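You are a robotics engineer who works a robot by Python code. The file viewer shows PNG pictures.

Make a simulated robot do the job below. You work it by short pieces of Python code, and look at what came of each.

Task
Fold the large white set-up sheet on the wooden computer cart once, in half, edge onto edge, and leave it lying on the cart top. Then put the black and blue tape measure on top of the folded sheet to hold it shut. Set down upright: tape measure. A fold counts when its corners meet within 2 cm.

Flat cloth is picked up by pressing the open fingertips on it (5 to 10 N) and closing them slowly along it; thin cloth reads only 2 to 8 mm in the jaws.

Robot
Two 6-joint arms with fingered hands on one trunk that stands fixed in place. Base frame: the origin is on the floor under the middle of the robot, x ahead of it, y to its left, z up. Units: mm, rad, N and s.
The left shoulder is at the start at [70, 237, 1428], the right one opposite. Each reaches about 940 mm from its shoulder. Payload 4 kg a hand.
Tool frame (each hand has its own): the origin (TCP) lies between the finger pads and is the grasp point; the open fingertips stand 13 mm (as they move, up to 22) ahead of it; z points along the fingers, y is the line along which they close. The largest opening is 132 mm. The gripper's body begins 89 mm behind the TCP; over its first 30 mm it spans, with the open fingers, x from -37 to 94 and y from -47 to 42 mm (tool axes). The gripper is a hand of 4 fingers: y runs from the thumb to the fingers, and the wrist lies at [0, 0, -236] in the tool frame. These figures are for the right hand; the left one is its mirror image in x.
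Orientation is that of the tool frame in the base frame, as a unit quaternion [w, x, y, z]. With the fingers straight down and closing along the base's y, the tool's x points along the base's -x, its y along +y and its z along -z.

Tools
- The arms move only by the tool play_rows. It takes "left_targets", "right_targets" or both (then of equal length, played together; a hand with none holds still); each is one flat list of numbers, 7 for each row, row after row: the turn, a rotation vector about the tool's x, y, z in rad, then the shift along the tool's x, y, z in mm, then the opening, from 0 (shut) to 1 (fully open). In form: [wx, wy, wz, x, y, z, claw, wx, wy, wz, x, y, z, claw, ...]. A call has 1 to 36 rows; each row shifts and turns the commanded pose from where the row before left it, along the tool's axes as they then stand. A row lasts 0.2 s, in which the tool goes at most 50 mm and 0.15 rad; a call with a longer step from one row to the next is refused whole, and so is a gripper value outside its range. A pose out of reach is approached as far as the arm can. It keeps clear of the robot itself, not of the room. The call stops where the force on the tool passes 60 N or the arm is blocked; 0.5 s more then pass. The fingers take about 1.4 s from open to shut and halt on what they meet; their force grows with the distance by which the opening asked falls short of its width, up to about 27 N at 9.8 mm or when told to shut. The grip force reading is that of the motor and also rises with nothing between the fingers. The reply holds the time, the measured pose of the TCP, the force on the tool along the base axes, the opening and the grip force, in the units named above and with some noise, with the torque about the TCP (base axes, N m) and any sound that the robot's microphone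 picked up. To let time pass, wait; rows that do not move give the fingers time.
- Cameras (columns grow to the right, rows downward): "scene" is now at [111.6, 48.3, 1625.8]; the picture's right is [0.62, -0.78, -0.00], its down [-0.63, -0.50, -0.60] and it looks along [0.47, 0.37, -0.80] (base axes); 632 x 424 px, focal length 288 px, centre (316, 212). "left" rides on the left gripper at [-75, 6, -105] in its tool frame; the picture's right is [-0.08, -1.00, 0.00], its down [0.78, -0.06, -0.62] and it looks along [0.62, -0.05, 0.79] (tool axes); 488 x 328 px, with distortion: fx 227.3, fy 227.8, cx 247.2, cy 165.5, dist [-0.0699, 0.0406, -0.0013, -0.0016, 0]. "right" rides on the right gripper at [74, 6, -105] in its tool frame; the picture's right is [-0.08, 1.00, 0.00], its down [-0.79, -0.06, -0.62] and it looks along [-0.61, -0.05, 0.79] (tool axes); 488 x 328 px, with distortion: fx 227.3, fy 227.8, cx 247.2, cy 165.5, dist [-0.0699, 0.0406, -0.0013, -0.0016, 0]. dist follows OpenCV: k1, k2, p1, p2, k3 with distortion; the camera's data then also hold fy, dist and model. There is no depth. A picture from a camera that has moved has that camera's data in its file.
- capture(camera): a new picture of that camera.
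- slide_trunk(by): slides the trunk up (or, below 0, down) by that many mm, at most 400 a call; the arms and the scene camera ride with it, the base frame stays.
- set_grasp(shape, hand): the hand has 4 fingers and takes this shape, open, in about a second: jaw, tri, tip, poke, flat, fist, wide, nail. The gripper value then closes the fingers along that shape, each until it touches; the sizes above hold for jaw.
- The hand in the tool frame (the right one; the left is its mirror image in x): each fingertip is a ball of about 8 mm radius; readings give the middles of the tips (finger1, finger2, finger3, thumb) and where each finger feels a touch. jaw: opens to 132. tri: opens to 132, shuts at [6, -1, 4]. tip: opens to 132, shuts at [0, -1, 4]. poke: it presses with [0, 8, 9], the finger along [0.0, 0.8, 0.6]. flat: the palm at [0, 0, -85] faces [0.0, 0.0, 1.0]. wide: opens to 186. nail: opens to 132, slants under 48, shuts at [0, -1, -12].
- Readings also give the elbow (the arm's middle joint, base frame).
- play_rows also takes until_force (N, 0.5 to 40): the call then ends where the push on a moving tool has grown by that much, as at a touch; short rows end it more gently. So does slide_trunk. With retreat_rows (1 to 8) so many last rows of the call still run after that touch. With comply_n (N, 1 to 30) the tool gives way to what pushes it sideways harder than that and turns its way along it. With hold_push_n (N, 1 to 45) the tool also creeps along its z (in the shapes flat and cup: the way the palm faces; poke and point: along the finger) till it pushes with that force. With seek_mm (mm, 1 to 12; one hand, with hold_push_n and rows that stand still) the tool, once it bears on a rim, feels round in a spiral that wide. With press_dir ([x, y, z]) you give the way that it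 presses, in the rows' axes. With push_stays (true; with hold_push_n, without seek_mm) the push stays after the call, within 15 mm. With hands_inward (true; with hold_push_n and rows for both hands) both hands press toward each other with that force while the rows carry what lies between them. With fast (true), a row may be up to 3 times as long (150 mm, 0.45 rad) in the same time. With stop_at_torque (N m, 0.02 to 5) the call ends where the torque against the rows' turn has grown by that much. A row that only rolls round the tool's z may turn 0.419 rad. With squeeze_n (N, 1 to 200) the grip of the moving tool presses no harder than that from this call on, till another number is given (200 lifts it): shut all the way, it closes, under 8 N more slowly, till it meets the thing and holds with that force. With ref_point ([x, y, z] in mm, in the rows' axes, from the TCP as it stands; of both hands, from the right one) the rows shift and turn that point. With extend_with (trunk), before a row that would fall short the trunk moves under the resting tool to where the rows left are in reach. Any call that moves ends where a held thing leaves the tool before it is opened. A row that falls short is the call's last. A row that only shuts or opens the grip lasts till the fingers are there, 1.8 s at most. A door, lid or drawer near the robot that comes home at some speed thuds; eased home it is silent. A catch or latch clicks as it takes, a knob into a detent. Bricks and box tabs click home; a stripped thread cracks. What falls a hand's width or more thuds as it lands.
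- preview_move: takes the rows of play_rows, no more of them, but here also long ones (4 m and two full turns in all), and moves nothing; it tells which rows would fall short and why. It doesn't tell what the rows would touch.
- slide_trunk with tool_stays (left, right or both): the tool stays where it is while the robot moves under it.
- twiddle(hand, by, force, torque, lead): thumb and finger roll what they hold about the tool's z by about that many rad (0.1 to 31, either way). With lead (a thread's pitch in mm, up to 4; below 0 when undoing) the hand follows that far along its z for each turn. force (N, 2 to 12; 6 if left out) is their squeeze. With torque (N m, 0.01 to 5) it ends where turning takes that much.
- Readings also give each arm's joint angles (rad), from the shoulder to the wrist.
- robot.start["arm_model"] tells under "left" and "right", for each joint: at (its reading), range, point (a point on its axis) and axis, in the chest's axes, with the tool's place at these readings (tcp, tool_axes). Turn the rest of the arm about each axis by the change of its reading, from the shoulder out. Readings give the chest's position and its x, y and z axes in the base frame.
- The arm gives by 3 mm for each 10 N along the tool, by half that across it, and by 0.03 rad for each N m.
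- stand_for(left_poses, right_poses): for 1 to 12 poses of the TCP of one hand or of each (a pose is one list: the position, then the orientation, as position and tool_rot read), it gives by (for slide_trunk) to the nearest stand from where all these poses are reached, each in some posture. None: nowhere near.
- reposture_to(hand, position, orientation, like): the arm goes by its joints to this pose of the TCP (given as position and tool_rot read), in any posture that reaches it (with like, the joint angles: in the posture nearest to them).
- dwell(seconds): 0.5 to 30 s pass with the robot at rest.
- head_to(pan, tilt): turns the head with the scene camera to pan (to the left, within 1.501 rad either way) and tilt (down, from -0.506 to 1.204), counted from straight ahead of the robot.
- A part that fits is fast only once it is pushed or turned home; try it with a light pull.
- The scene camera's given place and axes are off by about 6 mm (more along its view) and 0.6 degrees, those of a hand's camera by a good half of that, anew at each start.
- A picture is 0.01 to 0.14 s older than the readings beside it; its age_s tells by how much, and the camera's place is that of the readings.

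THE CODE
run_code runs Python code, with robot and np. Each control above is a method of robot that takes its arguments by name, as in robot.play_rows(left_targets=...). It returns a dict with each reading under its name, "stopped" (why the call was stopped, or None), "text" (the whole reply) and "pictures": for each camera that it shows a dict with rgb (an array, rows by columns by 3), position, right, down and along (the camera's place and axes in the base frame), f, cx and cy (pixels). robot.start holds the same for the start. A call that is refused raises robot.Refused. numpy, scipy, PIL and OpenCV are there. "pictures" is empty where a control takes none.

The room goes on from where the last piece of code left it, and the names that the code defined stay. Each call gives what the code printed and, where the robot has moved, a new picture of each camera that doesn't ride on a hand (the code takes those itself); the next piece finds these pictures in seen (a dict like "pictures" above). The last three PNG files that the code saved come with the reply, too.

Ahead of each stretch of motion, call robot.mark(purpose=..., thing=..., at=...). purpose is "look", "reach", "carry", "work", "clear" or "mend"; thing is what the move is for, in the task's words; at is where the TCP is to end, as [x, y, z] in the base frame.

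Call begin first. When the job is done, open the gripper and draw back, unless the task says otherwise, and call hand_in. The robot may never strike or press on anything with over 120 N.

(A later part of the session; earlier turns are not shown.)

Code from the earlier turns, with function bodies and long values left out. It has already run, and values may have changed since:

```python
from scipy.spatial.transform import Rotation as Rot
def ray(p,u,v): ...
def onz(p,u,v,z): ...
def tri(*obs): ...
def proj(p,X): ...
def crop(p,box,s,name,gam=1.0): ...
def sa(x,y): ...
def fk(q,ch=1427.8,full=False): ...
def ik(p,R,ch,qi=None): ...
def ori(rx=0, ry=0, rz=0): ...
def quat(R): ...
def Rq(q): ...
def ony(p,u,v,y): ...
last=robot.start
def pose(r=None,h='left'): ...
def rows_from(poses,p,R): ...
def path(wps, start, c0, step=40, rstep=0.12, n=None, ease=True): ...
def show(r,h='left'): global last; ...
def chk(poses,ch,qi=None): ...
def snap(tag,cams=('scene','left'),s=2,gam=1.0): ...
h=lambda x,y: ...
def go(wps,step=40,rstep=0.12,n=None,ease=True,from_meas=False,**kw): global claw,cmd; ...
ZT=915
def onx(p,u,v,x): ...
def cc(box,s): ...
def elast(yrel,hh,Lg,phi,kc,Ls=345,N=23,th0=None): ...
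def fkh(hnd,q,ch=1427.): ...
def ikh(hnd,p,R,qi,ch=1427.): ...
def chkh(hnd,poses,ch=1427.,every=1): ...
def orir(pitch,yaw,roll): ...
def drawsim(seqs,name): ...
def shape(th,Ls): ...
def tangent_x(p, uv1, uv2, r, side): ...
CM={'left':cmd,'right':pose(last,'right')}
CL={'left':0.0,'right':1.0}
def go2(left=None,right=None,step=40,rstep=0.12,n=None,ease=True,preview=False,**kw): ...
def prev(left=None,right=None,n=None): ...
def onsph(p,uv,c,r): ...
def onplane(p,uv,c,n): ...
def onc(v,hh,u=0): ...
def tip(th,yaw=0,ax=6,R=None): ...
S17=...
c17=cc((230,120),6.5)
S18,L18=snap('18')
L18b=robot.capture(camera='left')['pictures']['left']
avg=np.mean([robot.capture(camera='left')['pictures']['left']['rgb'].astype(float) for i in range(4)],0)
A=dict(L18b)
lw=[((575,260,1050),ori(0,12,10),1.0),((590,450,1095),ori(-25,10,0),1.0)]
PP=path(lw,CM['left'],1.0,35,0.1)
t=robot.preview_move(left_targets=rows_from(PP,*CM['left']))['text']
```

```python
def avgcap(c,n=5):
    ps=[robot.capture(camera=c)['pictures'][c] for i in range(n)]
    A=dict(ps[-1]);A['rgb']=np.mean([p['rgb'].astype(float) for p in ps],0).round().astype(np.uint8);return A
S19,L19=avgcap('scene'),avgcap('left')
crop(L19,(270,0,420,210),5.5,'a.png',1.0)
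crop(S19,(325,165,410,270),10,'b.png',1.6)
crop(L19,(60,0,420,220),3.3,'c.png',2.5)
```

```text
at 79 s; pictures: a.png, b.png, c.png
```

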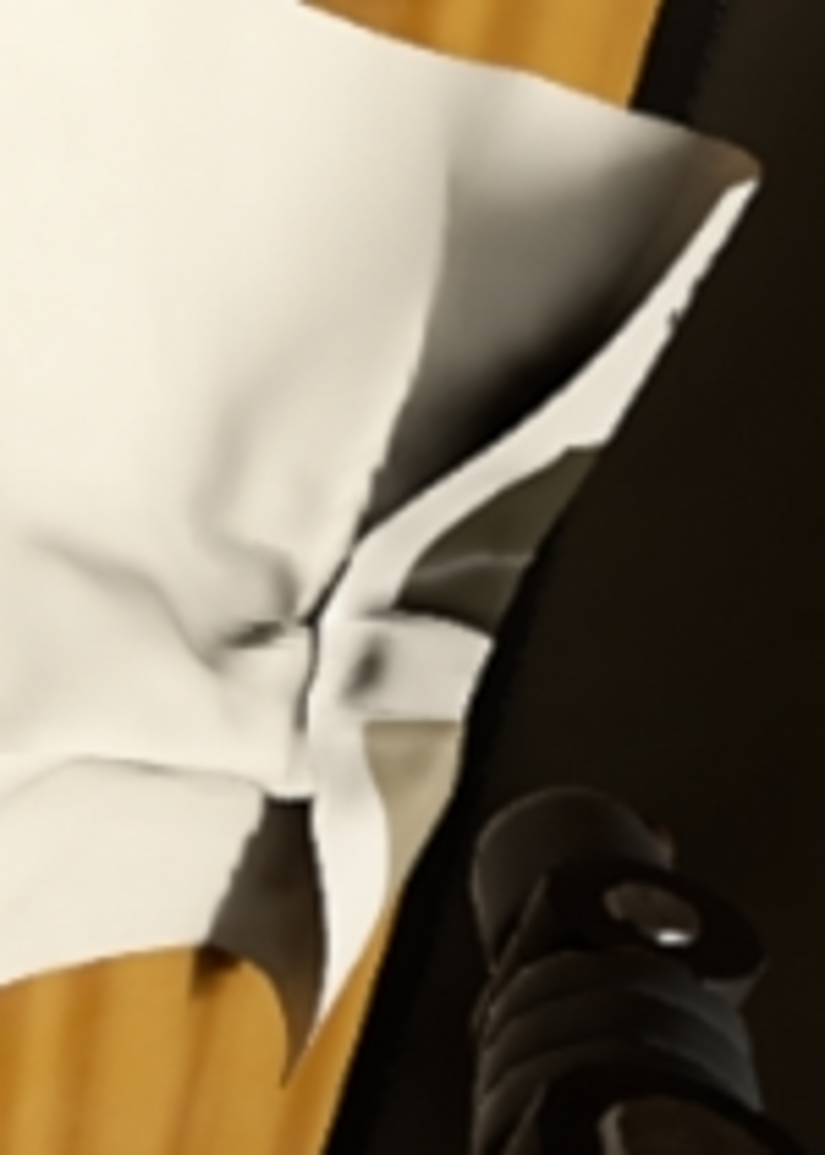

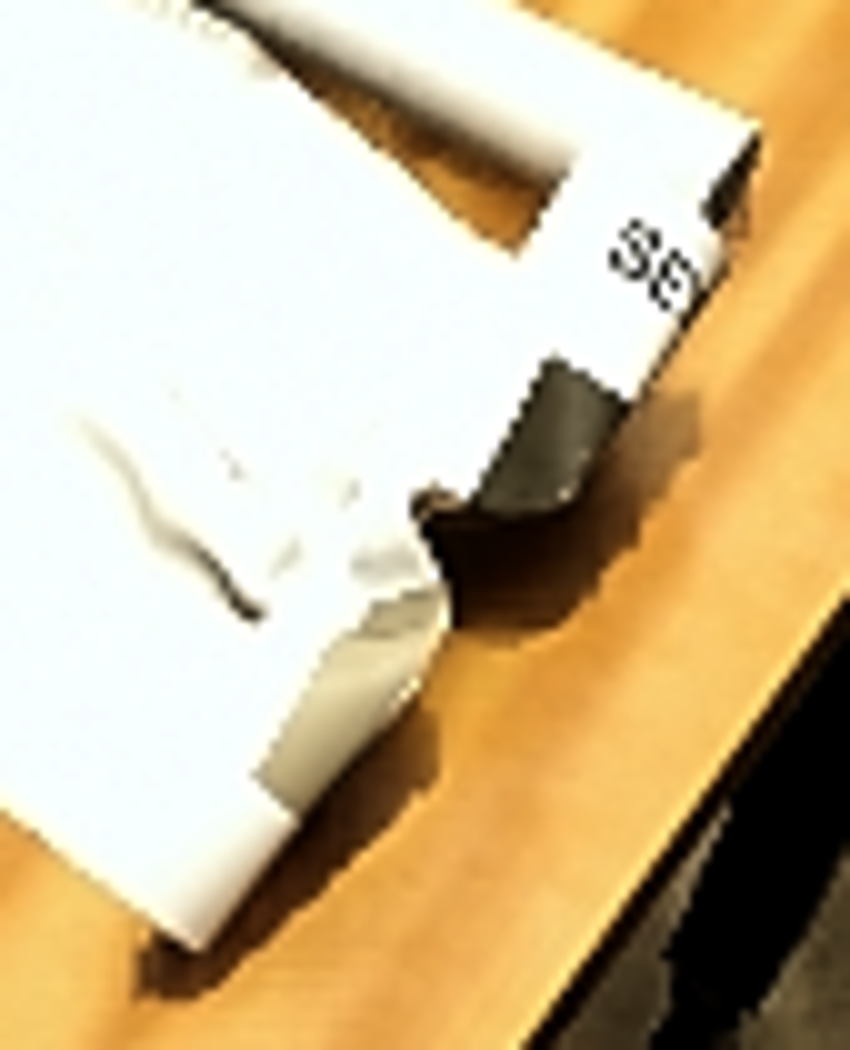

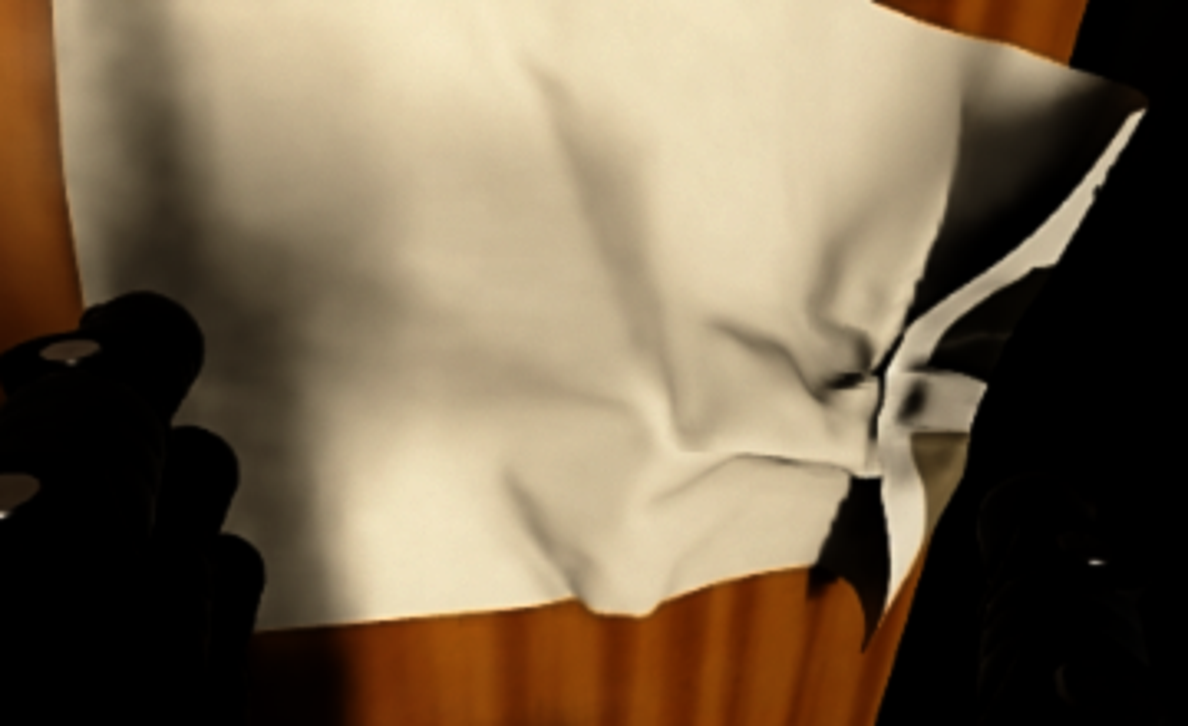

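```python
ca=cc((270,0),5.5);cb=cc((325,165),10);c19=cc((250,140),7)
F={'dark far':((572,447),(553,357),(584,114)),'dark ctr':((395,608),(472,510),(486,250)),'beige ctr':((363,722),(372,603),(463,352)),'beige near':((385,900),(250,775),(420,497)),'NA':((285,1085),None,(362,541)),'touch':((318,622),None,(433,230)),'touch2':((312,795),None,(397,362)),'FA':((757,180),(612,110),None)}
for k,(a,b,c) in F.items():
    obs=[(L19,*ca(*a))]+([(S19,*cb(*b))] if b else [])+([(L18,*h(*c))] if c else [])
    X,e=tri(*obs);print(k,X,np.array(e))
print('NB',onz(S19,*c19(82,375),ZT),'FB',onz(S19,*c19(505,100),ZT))
for xy in [(140,995),(195,1000),(440,760),(450,640),(570,620),(700,440),(695,390)]: print('shadow',onz(S19,*cb(*xy),ZT))
for xy in [(275,383),(470,364),(500,373),(620,343),(152,0),(168,190),(650,0),(730,25)]: print('L',xy,onz(L19,*h(*xy),ZT))
print('cart edge',onz(L19,*h(642,464),ZT),onz(L19,*h(778,0),ZT),onz(L19,*h(712,255),ZT))
```

```text
dark far [621.96 226.57 999.1 ] [3.44 3.76 2.63]
dark ctr [578.69 230.48 969.2 ] [ 8.13 10.45  3.77]
beige ctr [541.49 229.62 966.35] [5.9  3.73 5.78]
beige near [479.93 219.55 976.07] [9.85 6.89 6.25]
NA [422.62 232.88 971.22] [1.72 1.72]
touch [568.07 250.67 953.29] [0.24 0.24]
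touch2 [520.26 246.08 962.74] [1.23 1.23]
FA [ 676.32  250.55 1037.3 ] [6.01 6.01]
NB [482.43 569.59 915.  ] FB [754.38 531.02 915.  ]
shadow [431.42 223.54 915.  ]
shadow [439.48 210.94 915.  ]
shadow [545.7  199.37 915.  ]
shadow [582.92 219.23 915.  ]
shadow [611.23 195.   915.  ]
shadow [695.43 197.99 915.  ]
shadow [712.19 209.07 915.  ]
L (275, 383) [463.85 518.06 915.  ]
L (470, 364) [450.62 375.99 915.  ]
L (500, 373) [435.96 347.68 915.  ]
L (620, 343) [442.56 219.43 915.  ]
L (152, 0) [669.82 539.1  915.  ]
L (168, 190) [589.85 551.4  915.  ]
L (650, 0) [708.91 262.55 915.  ]
L (730, 25) [705.33 182.51 915.  ]
cart edge [254.16 132.54 915.  ] [726.31 138.75 915.  ] [524.14 125.14 915.  ]
at 79 s; pictures: none, as the robot has not moved
```

```python
RH=ori(-4,1,-6)
lw=[((593,340,1030),ori(-10,6,-4),0.25),((594,298,985),ori(-5,3,-6),0.06),((594,296,945),RH,0.06)]
PP=path(lw,CM['left'],1.0,25,0.1)
t=robot.preview_move(left_targets=rows_from(PP,*CM['left']))['text'];print(len(PP),t[:250])
if 'every row' in t:
    robot.mark(purpose='mend',thing='set-up sheet',at=[594,296,928])
    r=go2(left=lw,step=25,rstep=0.1)
    r=go2(left=[((594,296,920),RH,0.06)],step=4,ease=False,until_force=7)
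    S20,L20=snap('20')
```

```text
12 every row is in reach
left fingertips at the last pose, as now bent (base frame): [[624.0, 368.0, 935.0], [602.0, 371.0, 935.0], [579.0, 373.0, 935.0], [586.0, 222.0, 946.0]]
t 82.3 stopped None
  position [594.1, 296.9, 944.3]
  tool_rot [0.007, 0.052, 0.998, -0.034]
  wrist_force [-0.7, -0.4, -0.1]
  wrist_torque [0.01, 0.0, 0.01]
  finger_gap 8.9
  grip_force 0.0
  fingertips [[-22.9, 10.5, 5.0], [-0.2, 10.5, 5.1], [23.2, 9.6, 4.7], [-0.3, -14.1, 2.6]]
  joint angles [0.452, 0.169, 0.0, 1.377, 0.229, -1.82, 1.452]
  chest [0.5, -1.0, 1427.0]
  > left joints allow a turn about the tool's z of: [4.363, -1.571]
t 84.4 stopped stopped in row 7 (left hand): the force on the tool changed by as much as was asked; the commanded pose now lies on the row's line, as far along as the tool got
  position [593.5, 297.6, 930.6]
  tool_rot [0.007, 0.052, 0.998, -0.034]
  wrist_force [0.4, 0.6, 1.5]
  wrist_torque [0.04, 0.04, 0.01]
  finger_gap 9.5
  grip_force 0.1
  fingertips [[-23.0, 12.1, 5.2], [-0.6, 12.5, 4.9], [22.9, 11.8, 4.6], [-0.3, -14.1, 2.6]]
  joint angles [0.449, 0.166, 0.0, 1.339, 0.222, -1.784, 1.443]
  chest [0.4, -1.0, 1426.9]
  > left joints allow a turn about the tool's z of: [4.363, -1.571]
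  > stopped in row 7 (left hand): the force on the tool changed by as much as was asked; the commanded pose now lies on the row's line, as far along as the tool got
at 85 s; pictures: scene, scene.png, left.png
```

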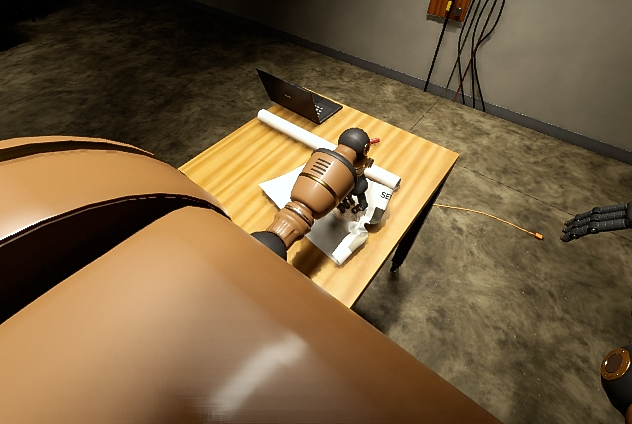

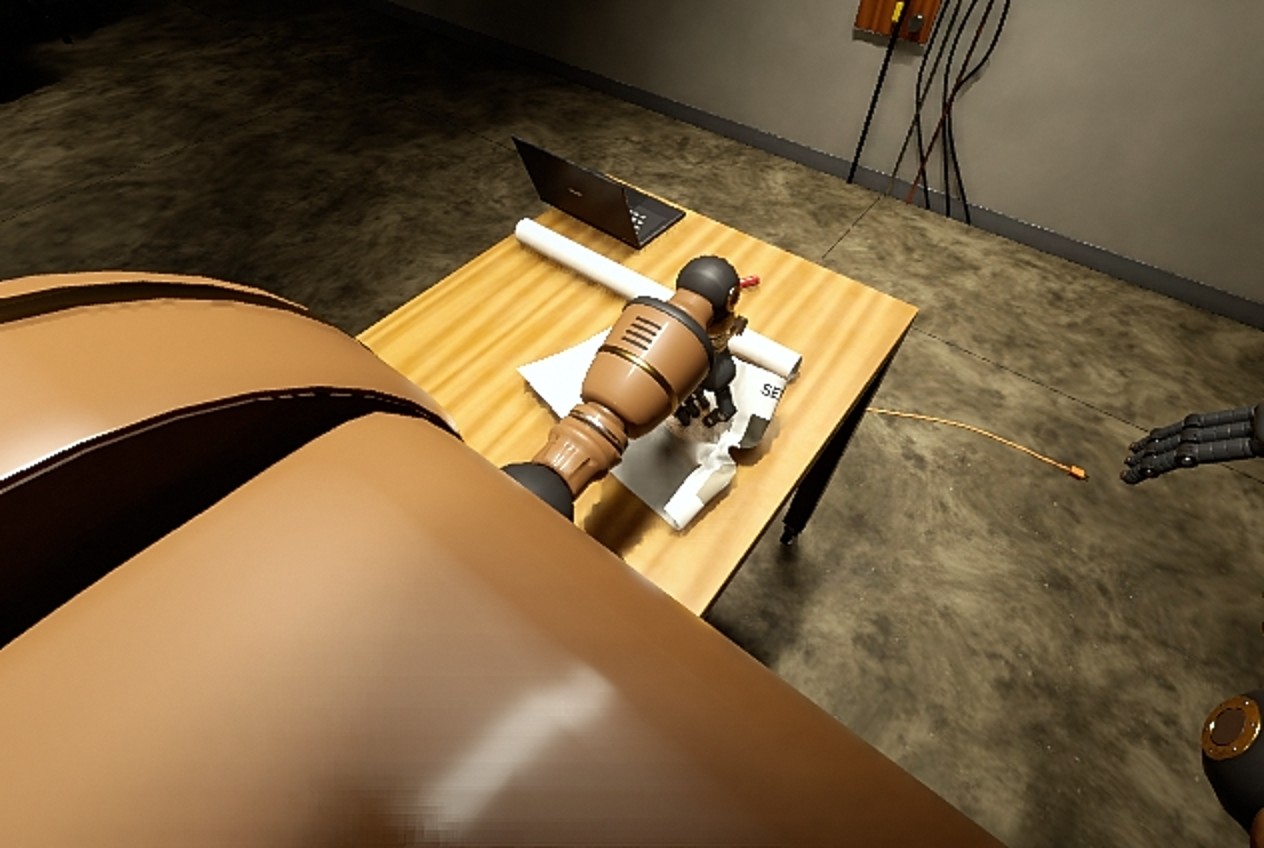

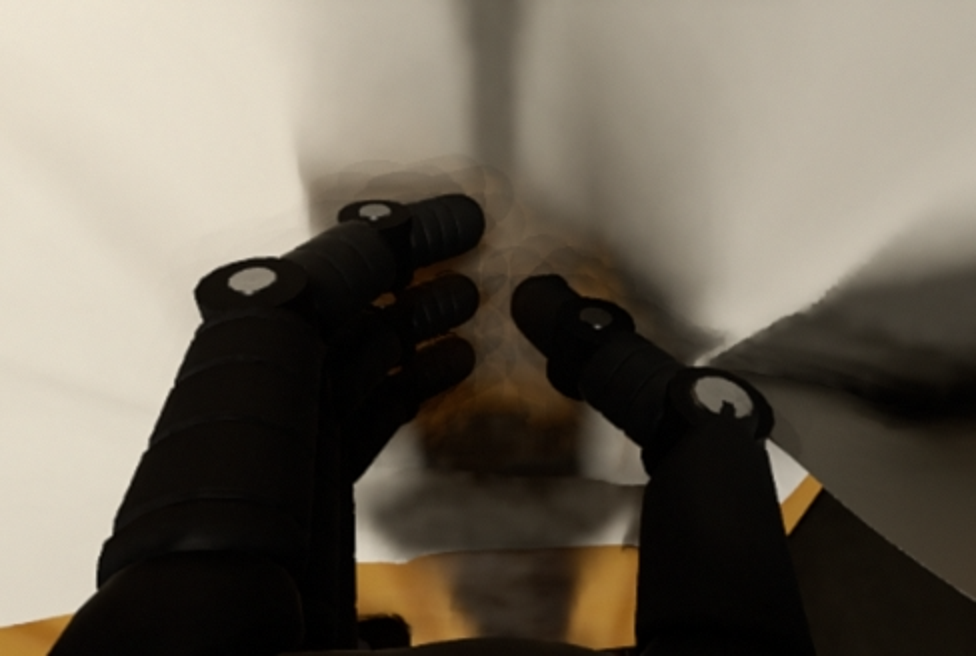

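```python
p,R=CM['left']
Pf=p+R@[0,8+66*0.06,5]
poses=[(p,R,0.06)]*3
N=15
for i in range(1,N+1):
    c=0.06+0.94*i/N;Ri=ori(-4+2*i/N,1,-6)
    poses.append((Pf-Ri@[0,8+66*c,5],Ri,c))
poses+=[poses[-1]]*2
r=robot.play_rows(left_targets=rows_from(poses,p,R),hold_push_n=8);show(r)
CM['left']=pose();CL['left']=1.0
S21,L21=snap('21')
crop(S21,(290,150,420,290),7.5,'a.png',1.3)
```

```text
t 89.8 stopped None
  position [588.2, 236.9, 928.8]
  tool_rot [0.005, 0.049, 0.999, -0.013]
  wrist_force [1.1, 1.6, 5.8]
  wrist_torque [0.41, 0.04, -0.03]
  finger_gap 132.0
  grip_force 0.1
  fingertips [[-23.2, 74.3, 5.1], [-0.3, 75.5, 5.7], [22.4, 77.5, 3.9], [0.6, -75.7, 4.4]]
  joint angles [0.424, 0.012, 0.0, 1.391, 0.037, -1.805, 1.477]
  chest [-0.1, -0.9, 1427.0]
  > left joints allow a turn about the tool's z of: [4.363, -1.396]
at 90 s; pictures: scene, scene.png, left.png, a.png
```

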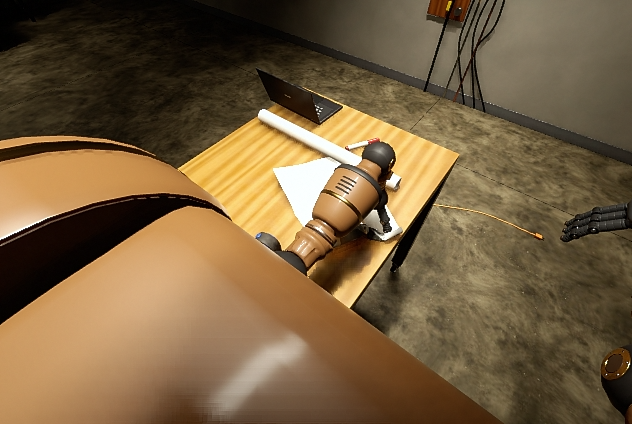

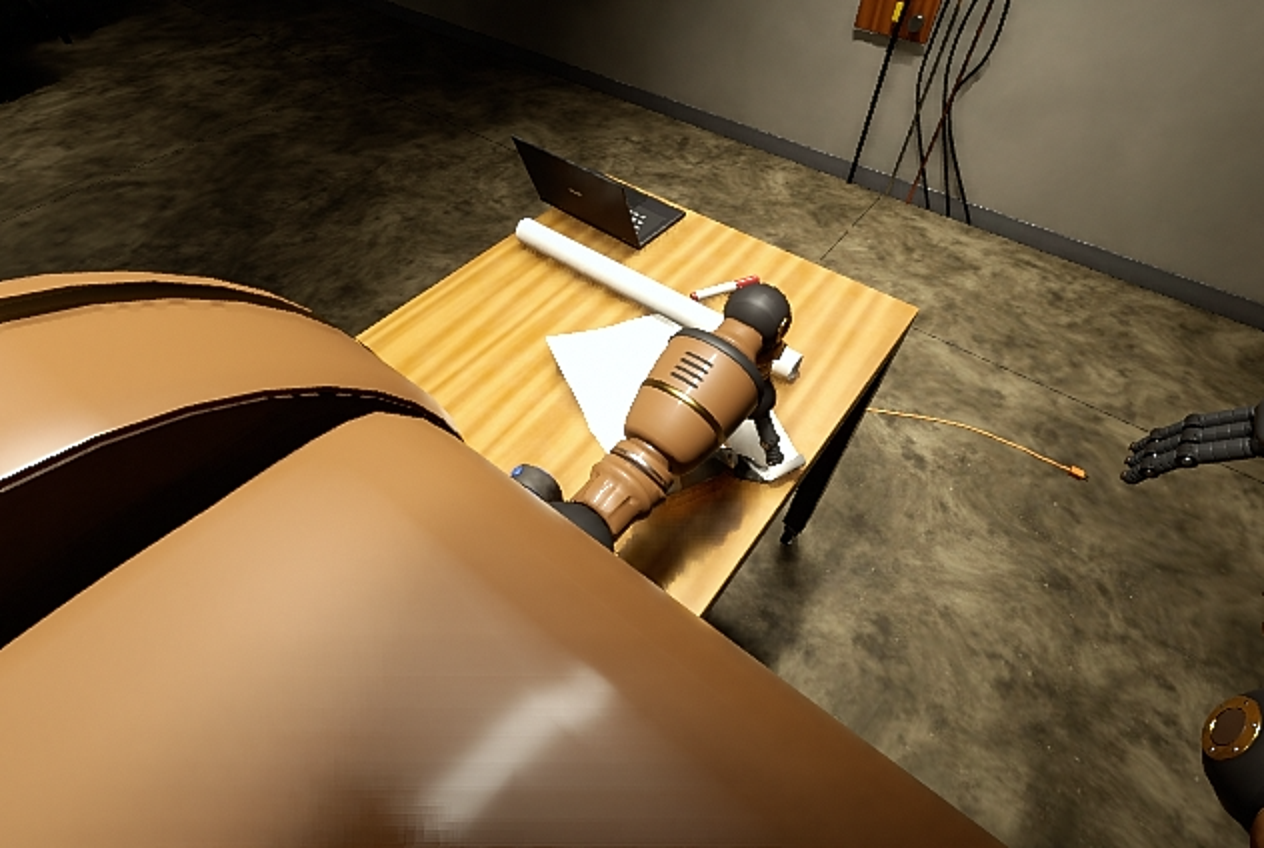

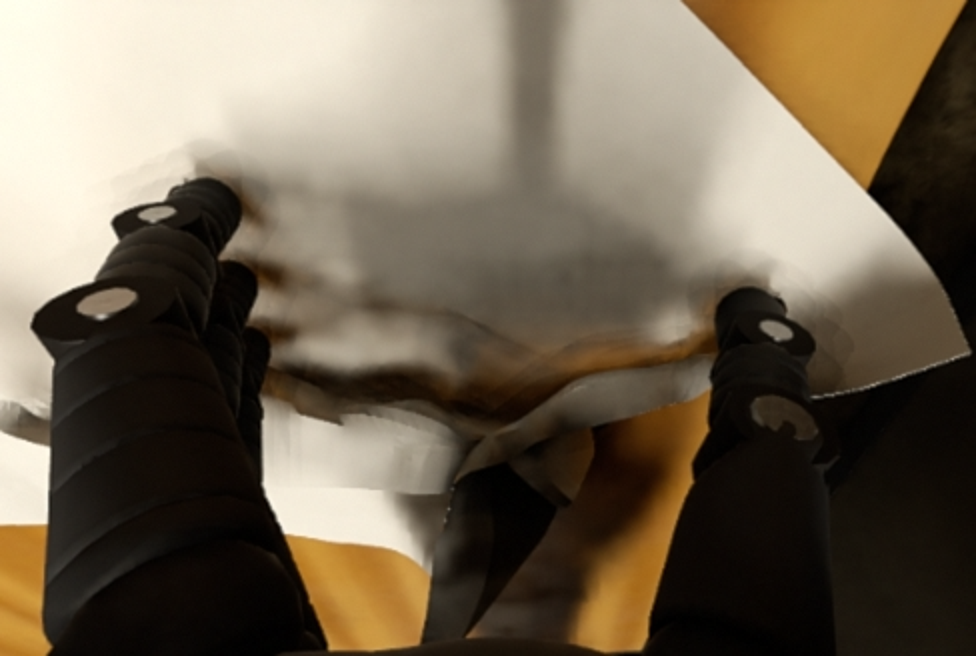

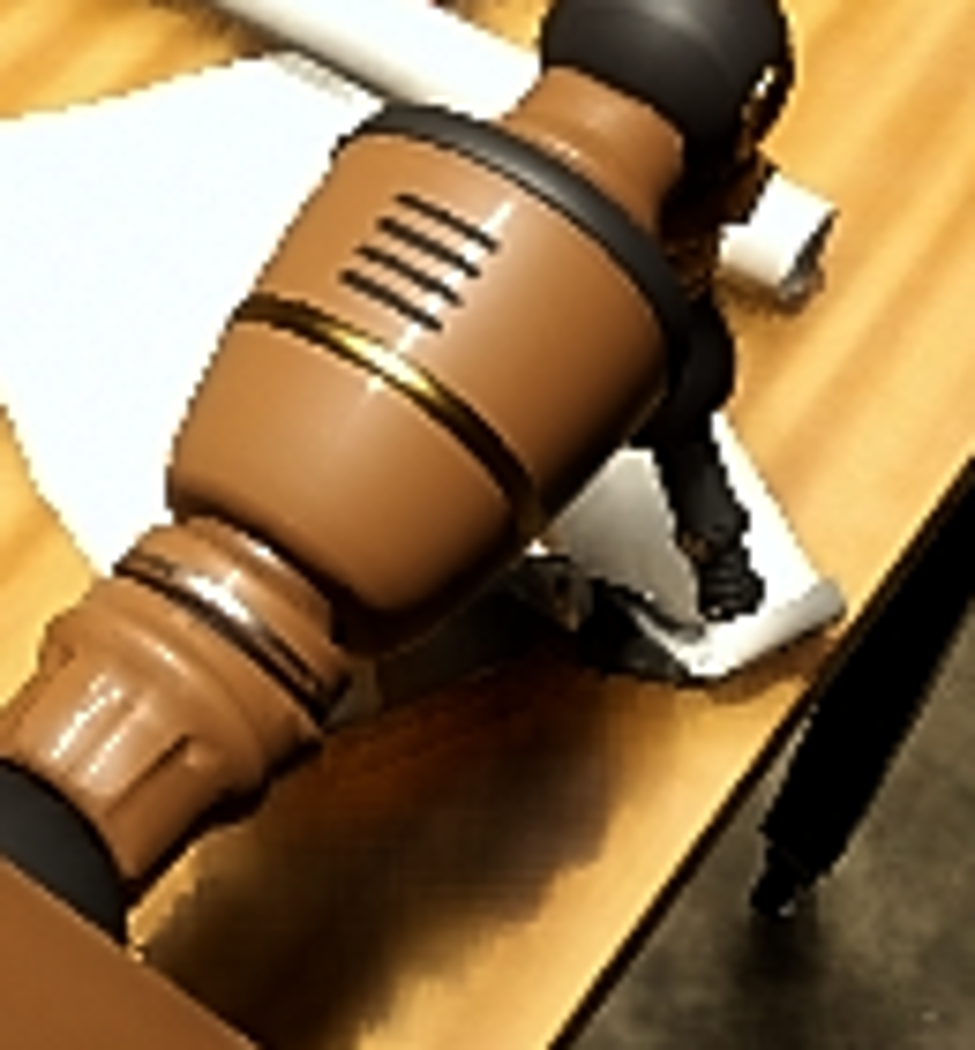

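```python
S21,L21=avgcap('scene'),avgcap('left')
crop(L21,(120,140,370,328),4.6,'a.png',0.6)
c21=cc((290,150),7.5)
print(tri((S21,*c21(560,580)),(L21,*h(475,460))))
print('NB',onz(S21,*h(546,338),ZT),'FB',onz(S21,*h(655,313),ZT), onz(S21,*h(605,452),ZT))
print('FA',tri((S21,*c21(845,605)),(L21,*h(972,352))))
p,R=pose();print((R@np.array(last['left_fingertips']).T).T+p)
```

```text
(array([554.28, 234.43, 951.75]), [np.float64(8.849343028503194), np.float64(8.849343028503185)])
NB [587.13 617.88 915.  ] FB [756.52 507.32 915.  ] [466.58 382.11 915.  ]
FA (array([599.25, 134.7 , 965.49]), [np.float64(1.1441315453298089), np.float64(1.144131545329845)])
[[618.61 308.42 922.07]
 [595.95 311.83 921.18]
 [573.54 316.09 922.68]
 [580.22 161.53 926.32]]
at 90 s; pictures: a.png
```

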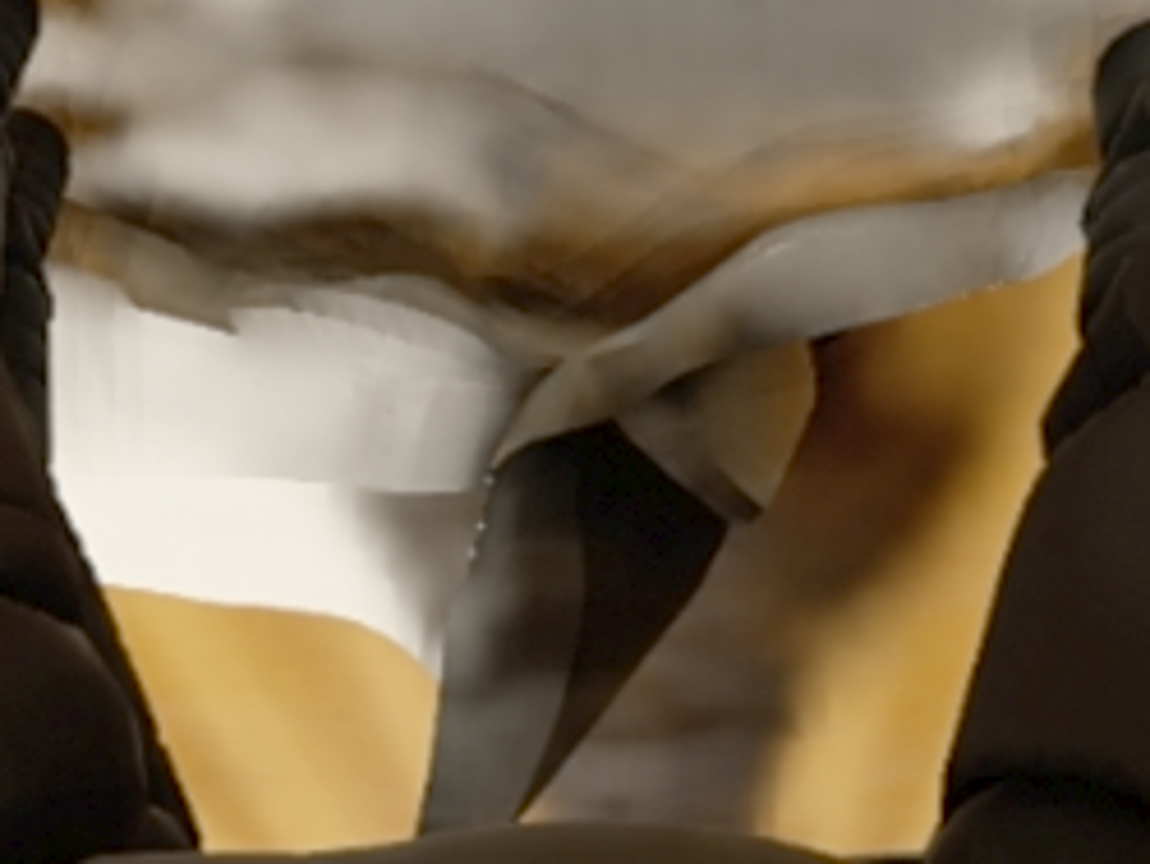

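```python
p,R=CM['left']
Pf=p+R@[0,75,5]
poses=[]
N=10
for i in range(1,N+1):
    s_=0.5-0.5*np.cos(np.pi*i/N)
    Ri=Rot.from_euler('z',25*s_,degrees=True).as_matrix()@R
    poses.append((Pf+np.array([-15,0,0])*s_-Ri@[0,75,5],Ri,1.0))
r=robot.play_rows(left_targets=rows_from(poses,p,R),hold_push_n=8);show(r)
CM['left']=pose()
p,R=CM['left']
r=go2(left=[(p+[-2,8,45],R,0.9),((585,330,1030),ori(-18,8,8),0.8)],step=20,rstep=0.08)
S22,L22=avgcap('scene'),avgcap('left')
crop(L22,(0,0,488,328),2.4,'left.png',1.0)
crop(S22,(250,140,420,290),6.5,'a.png',1.8)
```

```text
t 92.2 stopped None
  position [605.5, 239.0, 929.0]
  tool_rot [0.009, -0.161, 0.987, -0.01]
  wrist_force [2.1, 1.3, 8.0]
  wrist_torque [0.52, 0.33, -0.18]
  finger_gap 132.0
  grip_force 0.1
  fingertips [[-22.9, 75.2, 4.8], [0.4, 74.5, 5.5], [22.1, 73.9, 5.0], [0.6, -75.7, 4.4]]
  joint angles [0.471, 0.016, 0.0, 1.319, 0.031, -1.773, 1.894]
  chest [-0.0, -1.0, 1427.0]
  > left_touch: [-, -, [22.6, 74.4, 13.1], -]
  > left joints allow a turn about the tool's z of: [4.887, -1.047]
t 94.8 stopped None
  position [582.1, 331.4, 1025.9]
  tool_rot [0.08, -0.084, 0.981, -0.157]
  wrist_force [-0.5, 0.7, -0.5]
  wrist_torque [-0.01, -0.02, -0.01]
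  finger_gap 105.9
  grip_force 0.1
  fingertips [[-22.6, 59.4, 6.3], [0.6, 60.1, 6.2], [22.7, 58.4, 5.7], [-0.5, -58.3, 5.7]]
  joint angles [0.365, 0.457, 0.0, 1.62, 0.768, -1.77, 1.855]
  chest [0.4, -0.9, 1427.0]
  > left joints allow a turn about the tool's z of: [4.712, -1.047]
at 95 s; pictures: scene, left.png, a.png
```

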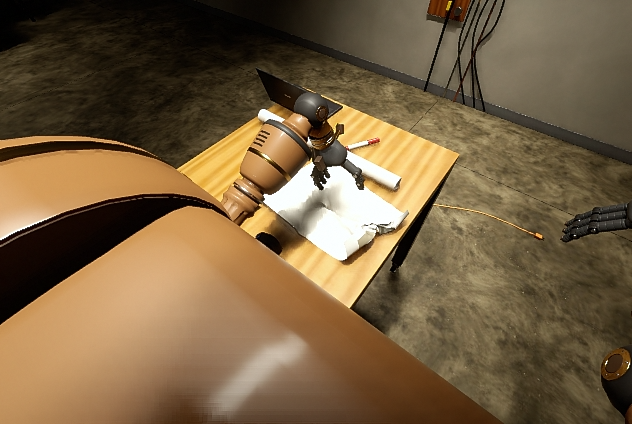

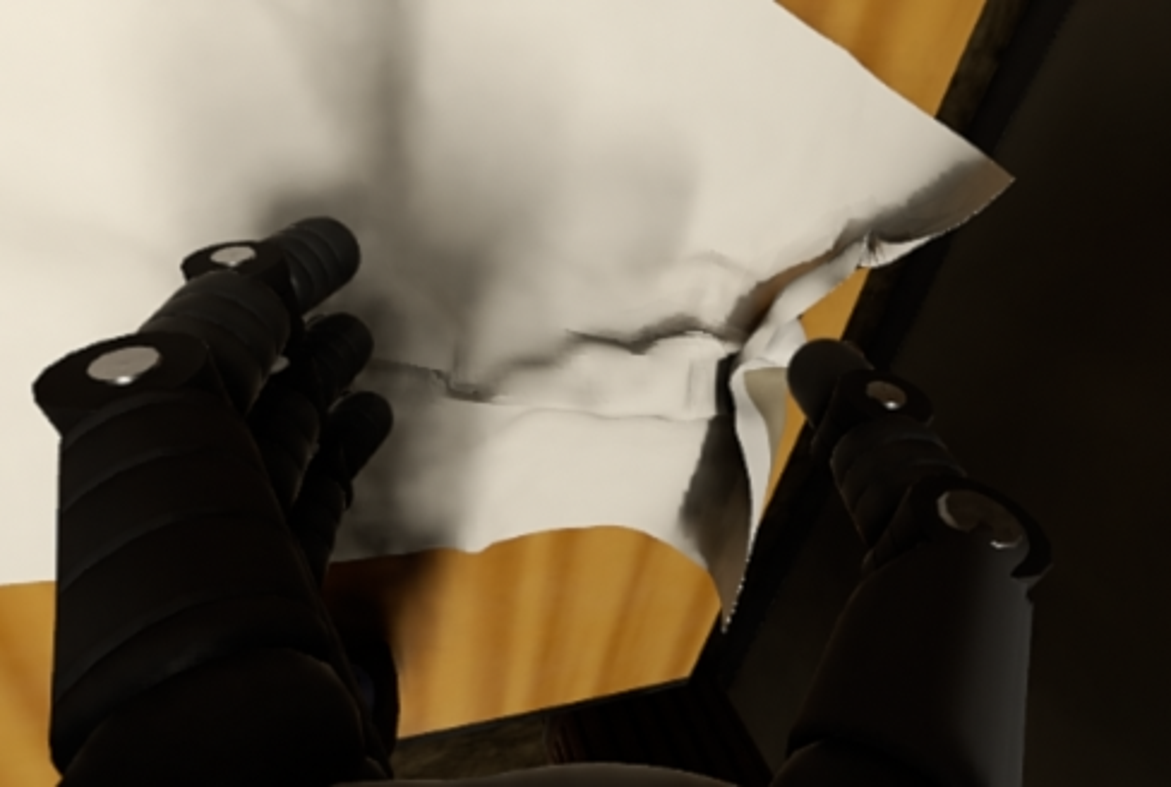

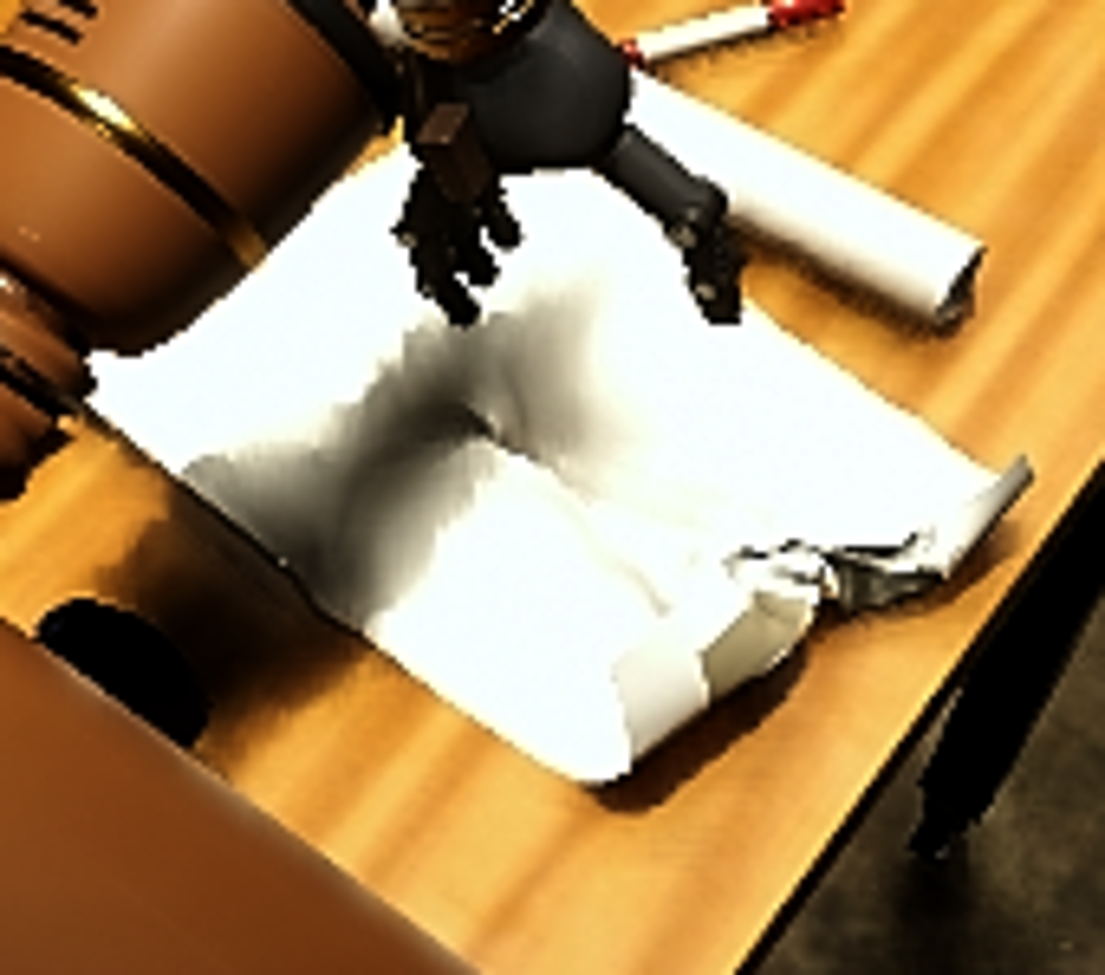

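```python
crop(L22,(220,50,440,280),4.6,'a.png',0.9)
crop(S22,(330,195,415,270),12,'b.png',1.5)
ca=cc((0,0),2.4);c22=cc((250,140),6.5)
print('FA',tri((L22,*ca(1014,180)),(S22,*c22(1028,457))))
print('NA',tri((L22,*ca(725,632)),(S22,*c22(612,660))))
print('beige ctr',tri((L22,*ca(745,372)),(S22,*c22(758,592))))
print('kink',tri((L22,*ca(870,245)),(S22,*c22(915,540))))
print('touch',tri((L22,*ca(738,345)),(S22,*c22(745,562))))
print('pleat',tri((L22,*ca(470,392)),(S22,*c22(485,440))))
for xy in [(88,402),(365,635),(590,785),(600,175),(745,300),(990,475)]: print(onz(S22,*c22(*xy),ZT))
for xy in [(0,583),(330,560),(600,525),(690,555),(775,0),(935,115)]: print('L',onz(L22,*ca(*xy),ZT))
```

```text
FA (array([654.65, 153.29, 982.79]), [np.float64(3.2797186381877195), np.float64(3.2797186381875614)])
NA (array([ 448.18,  227.86, 1008.86]), [np.float64(0.7680085847960367), np.float64(0.7680085847961151)])
beige ctr (array([549.18, 216.33, 946.35]), [np.float64(1.3311884605838507), np.float64(1.3311884605838293)])
kink (array([615.12, 175.74, 947.95]), [np.float64(0.48127872781960745), np.float64(0.4812787278195428)])
touch (array([561.  , 227.87, 946.39]), [np.float64(1.000626706106332), np.float64(1.0006267061062835)])
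pleat (array([537.77, 349.42, 958.35]), [np.float64(4.775683938669197), np.float64(4.775683938669421)])
[461.35 540.4  915.  ]
[442.18 348.45 915.  ]
[443.77 226.4  915.  ]
[746.41 435.38 915.  ]
[718.01 324.58 915.  ]
[695.46 172.59 915.  ]
L [421.91 515.05 915.  ]
L [419.41 395.19 915.  ]
L [430.52 251.62 915.  ]
L [397.24 177.84 915.  ]
L [692.37 240.12 915.  ]
L [675.03 133.64 915.  ]
at 95 s; pictures: a.png, b.png
```

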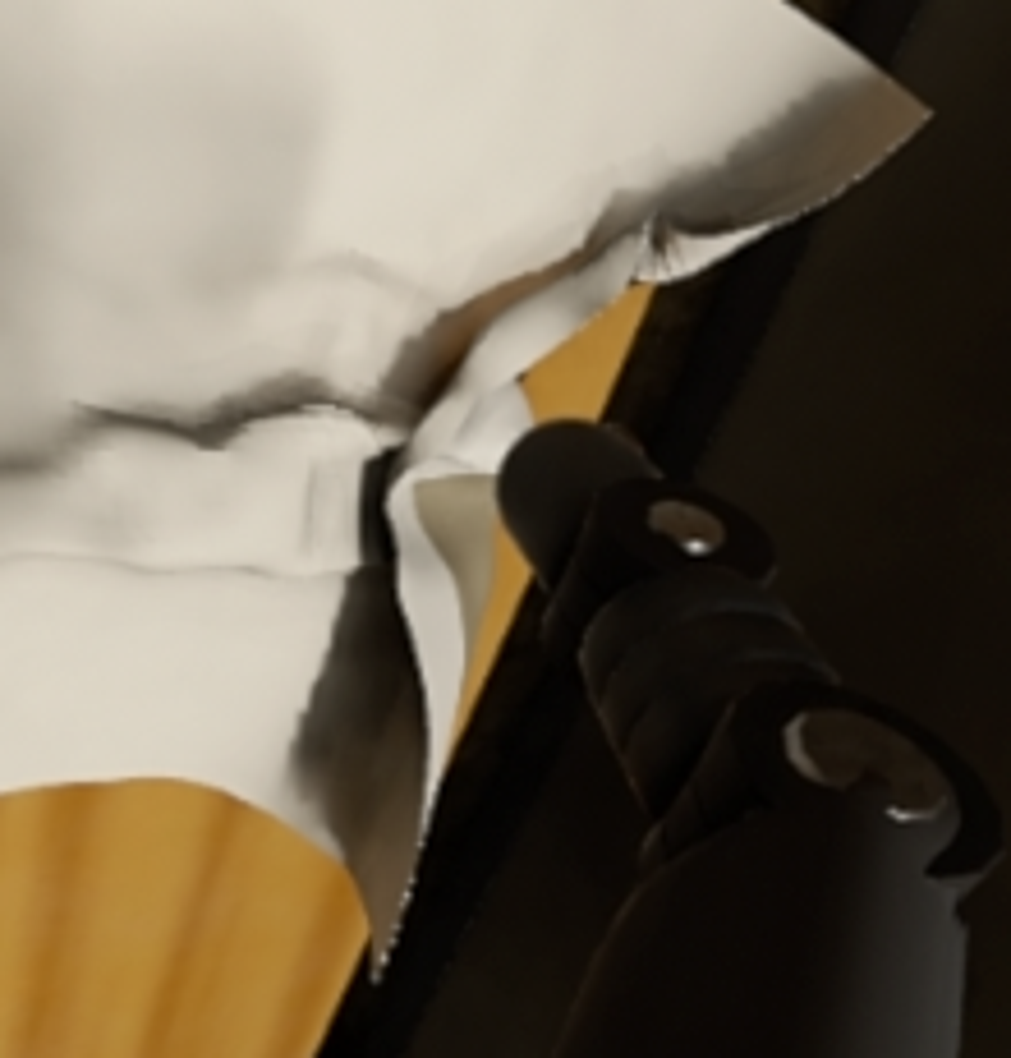

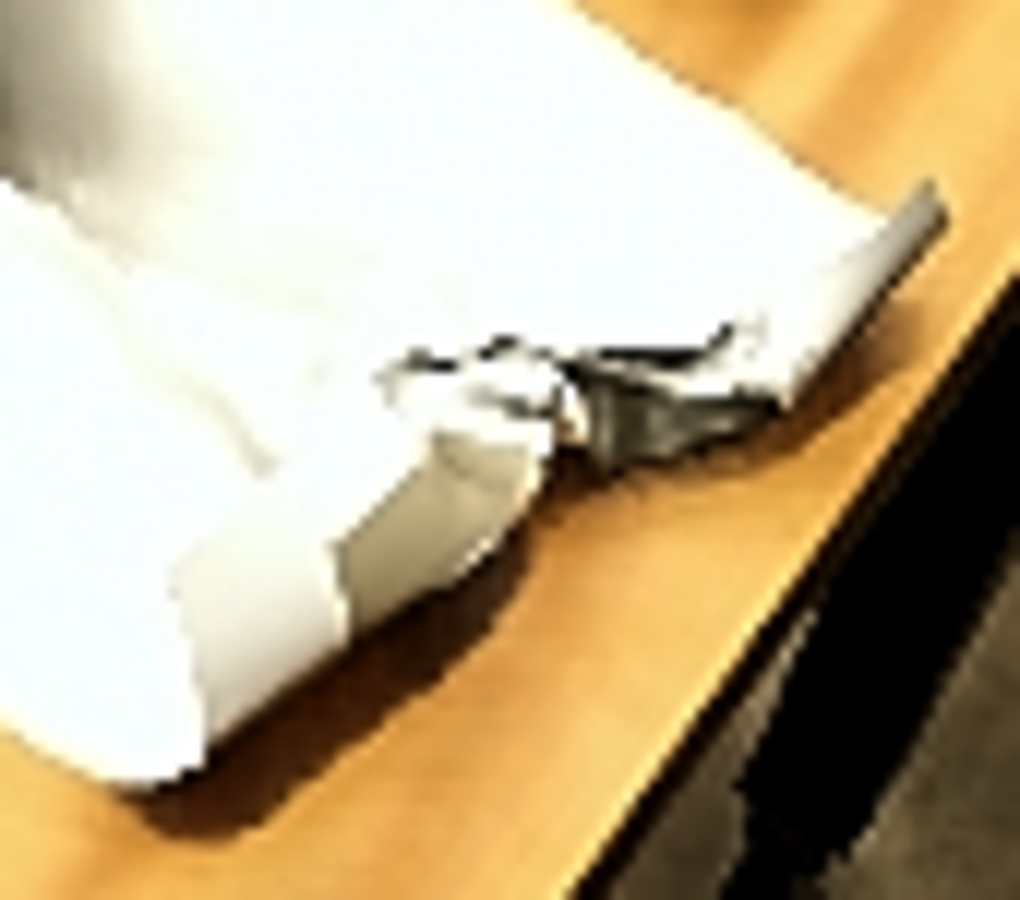

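```python
RX=ori(0.5,0,-94)
lw=[((560,295,1005),ori(-4,0,-55),0.7),((549,268,975),RX,0.62),((549,268,944),RX,0.62)]
PP=path(lw,CM['left'],CL['left'],25,0.13)
t=robot.preview_move(left_targets=rows_from(PP,*CM['left']))['text'];print(len(PP),t[:250])
if 'every row' in t:
    robot.mark(purpose='mend',thing='set-up sheet',at=[549,268,929])
    r=go2(left=lw,step=25,rstep=0.13)
    r=go2(left=[((549,268,922),RX,0.62)],step=4,ease=False,until_force=7)
    S23,L23=snap('23')
```

```text
18 left hand would fall short: row 9, 10 (row 9: joint 5 at its end (1 is at the shoulder); short by 3.0 mm and 0.07 rad; another posture of the arm reaches the last pose; with extend_with the robot looks for a place from which the rows are in reach)
le
at 95 s; pictures: scene
```

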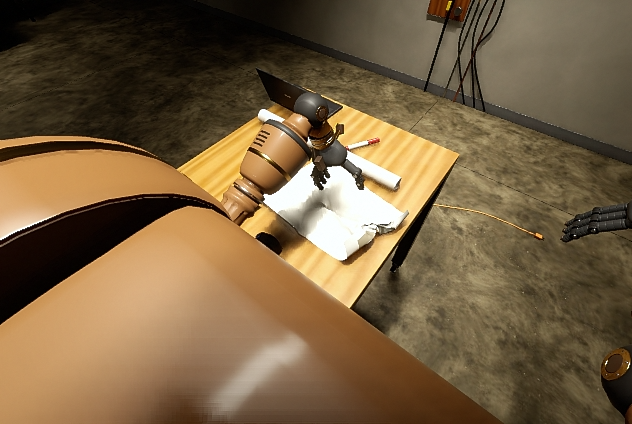

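```python
def leanx(a,R): return Rot.from_euler('y',-a,degrees=True).as_matrix()@R
lw=[((560,295,1003),leanx(7,ori(0,0,-55)),0.7),((550,268,972),leanx(3,RX),0.62),((549,268,944),RX,0.62)]
PP=path(lw,CM['left'],CL['left'],25,0.13)
t=robot.preview_move(left_targets=rows_from(PP,*CM['left']))['text'];print(len(PP),t[:250])
if 'every row' in t:
    robot.mark(purpose='mend',thing='set-up sheet',at=[549,268,929])
    r=go2(left=lw,step=25,rstep=0.13)
    r=go2(left=[((549,268,922),RX,0.62)],step=4,ease=False,until_force=7)
    S23,L23=snap('23')
```

```text
18 every row is in reach
left fingertips at the last pose, as now bent (base frame): [[606.0, 241.0, 936.0], [607.0, 264.0, 935.0], [608.0, 287.0, 935.0], [489.0, 271.0, 935.0]]
t 98.9 stopped None
  position [549.4, 267.3, 940.2]
  tool_rot [0.01, 0.73, 0.683, -0.003]
  wrist_force [-0.4, -0.4, 0.0]
  wrist_torque [0.0, 0.04, 0.02]
  finger_gap 82.3
  grip_force 0.1
  fingertips [[-22.6, 49.3, 5.5], [0.3, 49.6, 4.5], [22.5, 48.8, 5.3], [0.2, -50.2, 3.2]]
  joint angles [0.318, 0.091, 0.0, 1.576, 0.11, -1.883, -0.058]
  chest [0.4, -0.8, 1427.0]
  > left joints allow a turn about the tool's z of: [2.967, -2.967]
t 100.5 stopped stopped in row 5 (left hand): the force on the tool changed by as much as was asked; the commanded pose now lies on the row's line, as far along as the tool got
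  position [547.4, 269.3, 928.8]
  tool_rot [0.01, 0.729, 0.684, -0.002]
  wrist_force [-1.5, -0.1, 2.4]
  wrist_torque [0.01, 0.03, 0.03]
  finger_gap 82.3
  grip_force 0.1
  fingertips [[-22.6, 49.3, 5.5], [0.3, 49.6, 4.5], [22.5, 48.8, 5.3], [-0.4, -51.4, 2.4]]
  joint angles [0.311, 0.089, 0.0, 1.553, 0.108, -1.854, -0.061]
  chest [-0.0, -0.7, 1426.9]
  > left joints allow a turn about the tool's z of: [2.793, -2.967]
  > stopped in row 5 (left hand): the force on the tool changed by as much as was asked; the commanded pose now lies on the row's line, as far along as the tool got
at 101 s; pictures: scene, scene.png, left.png
```

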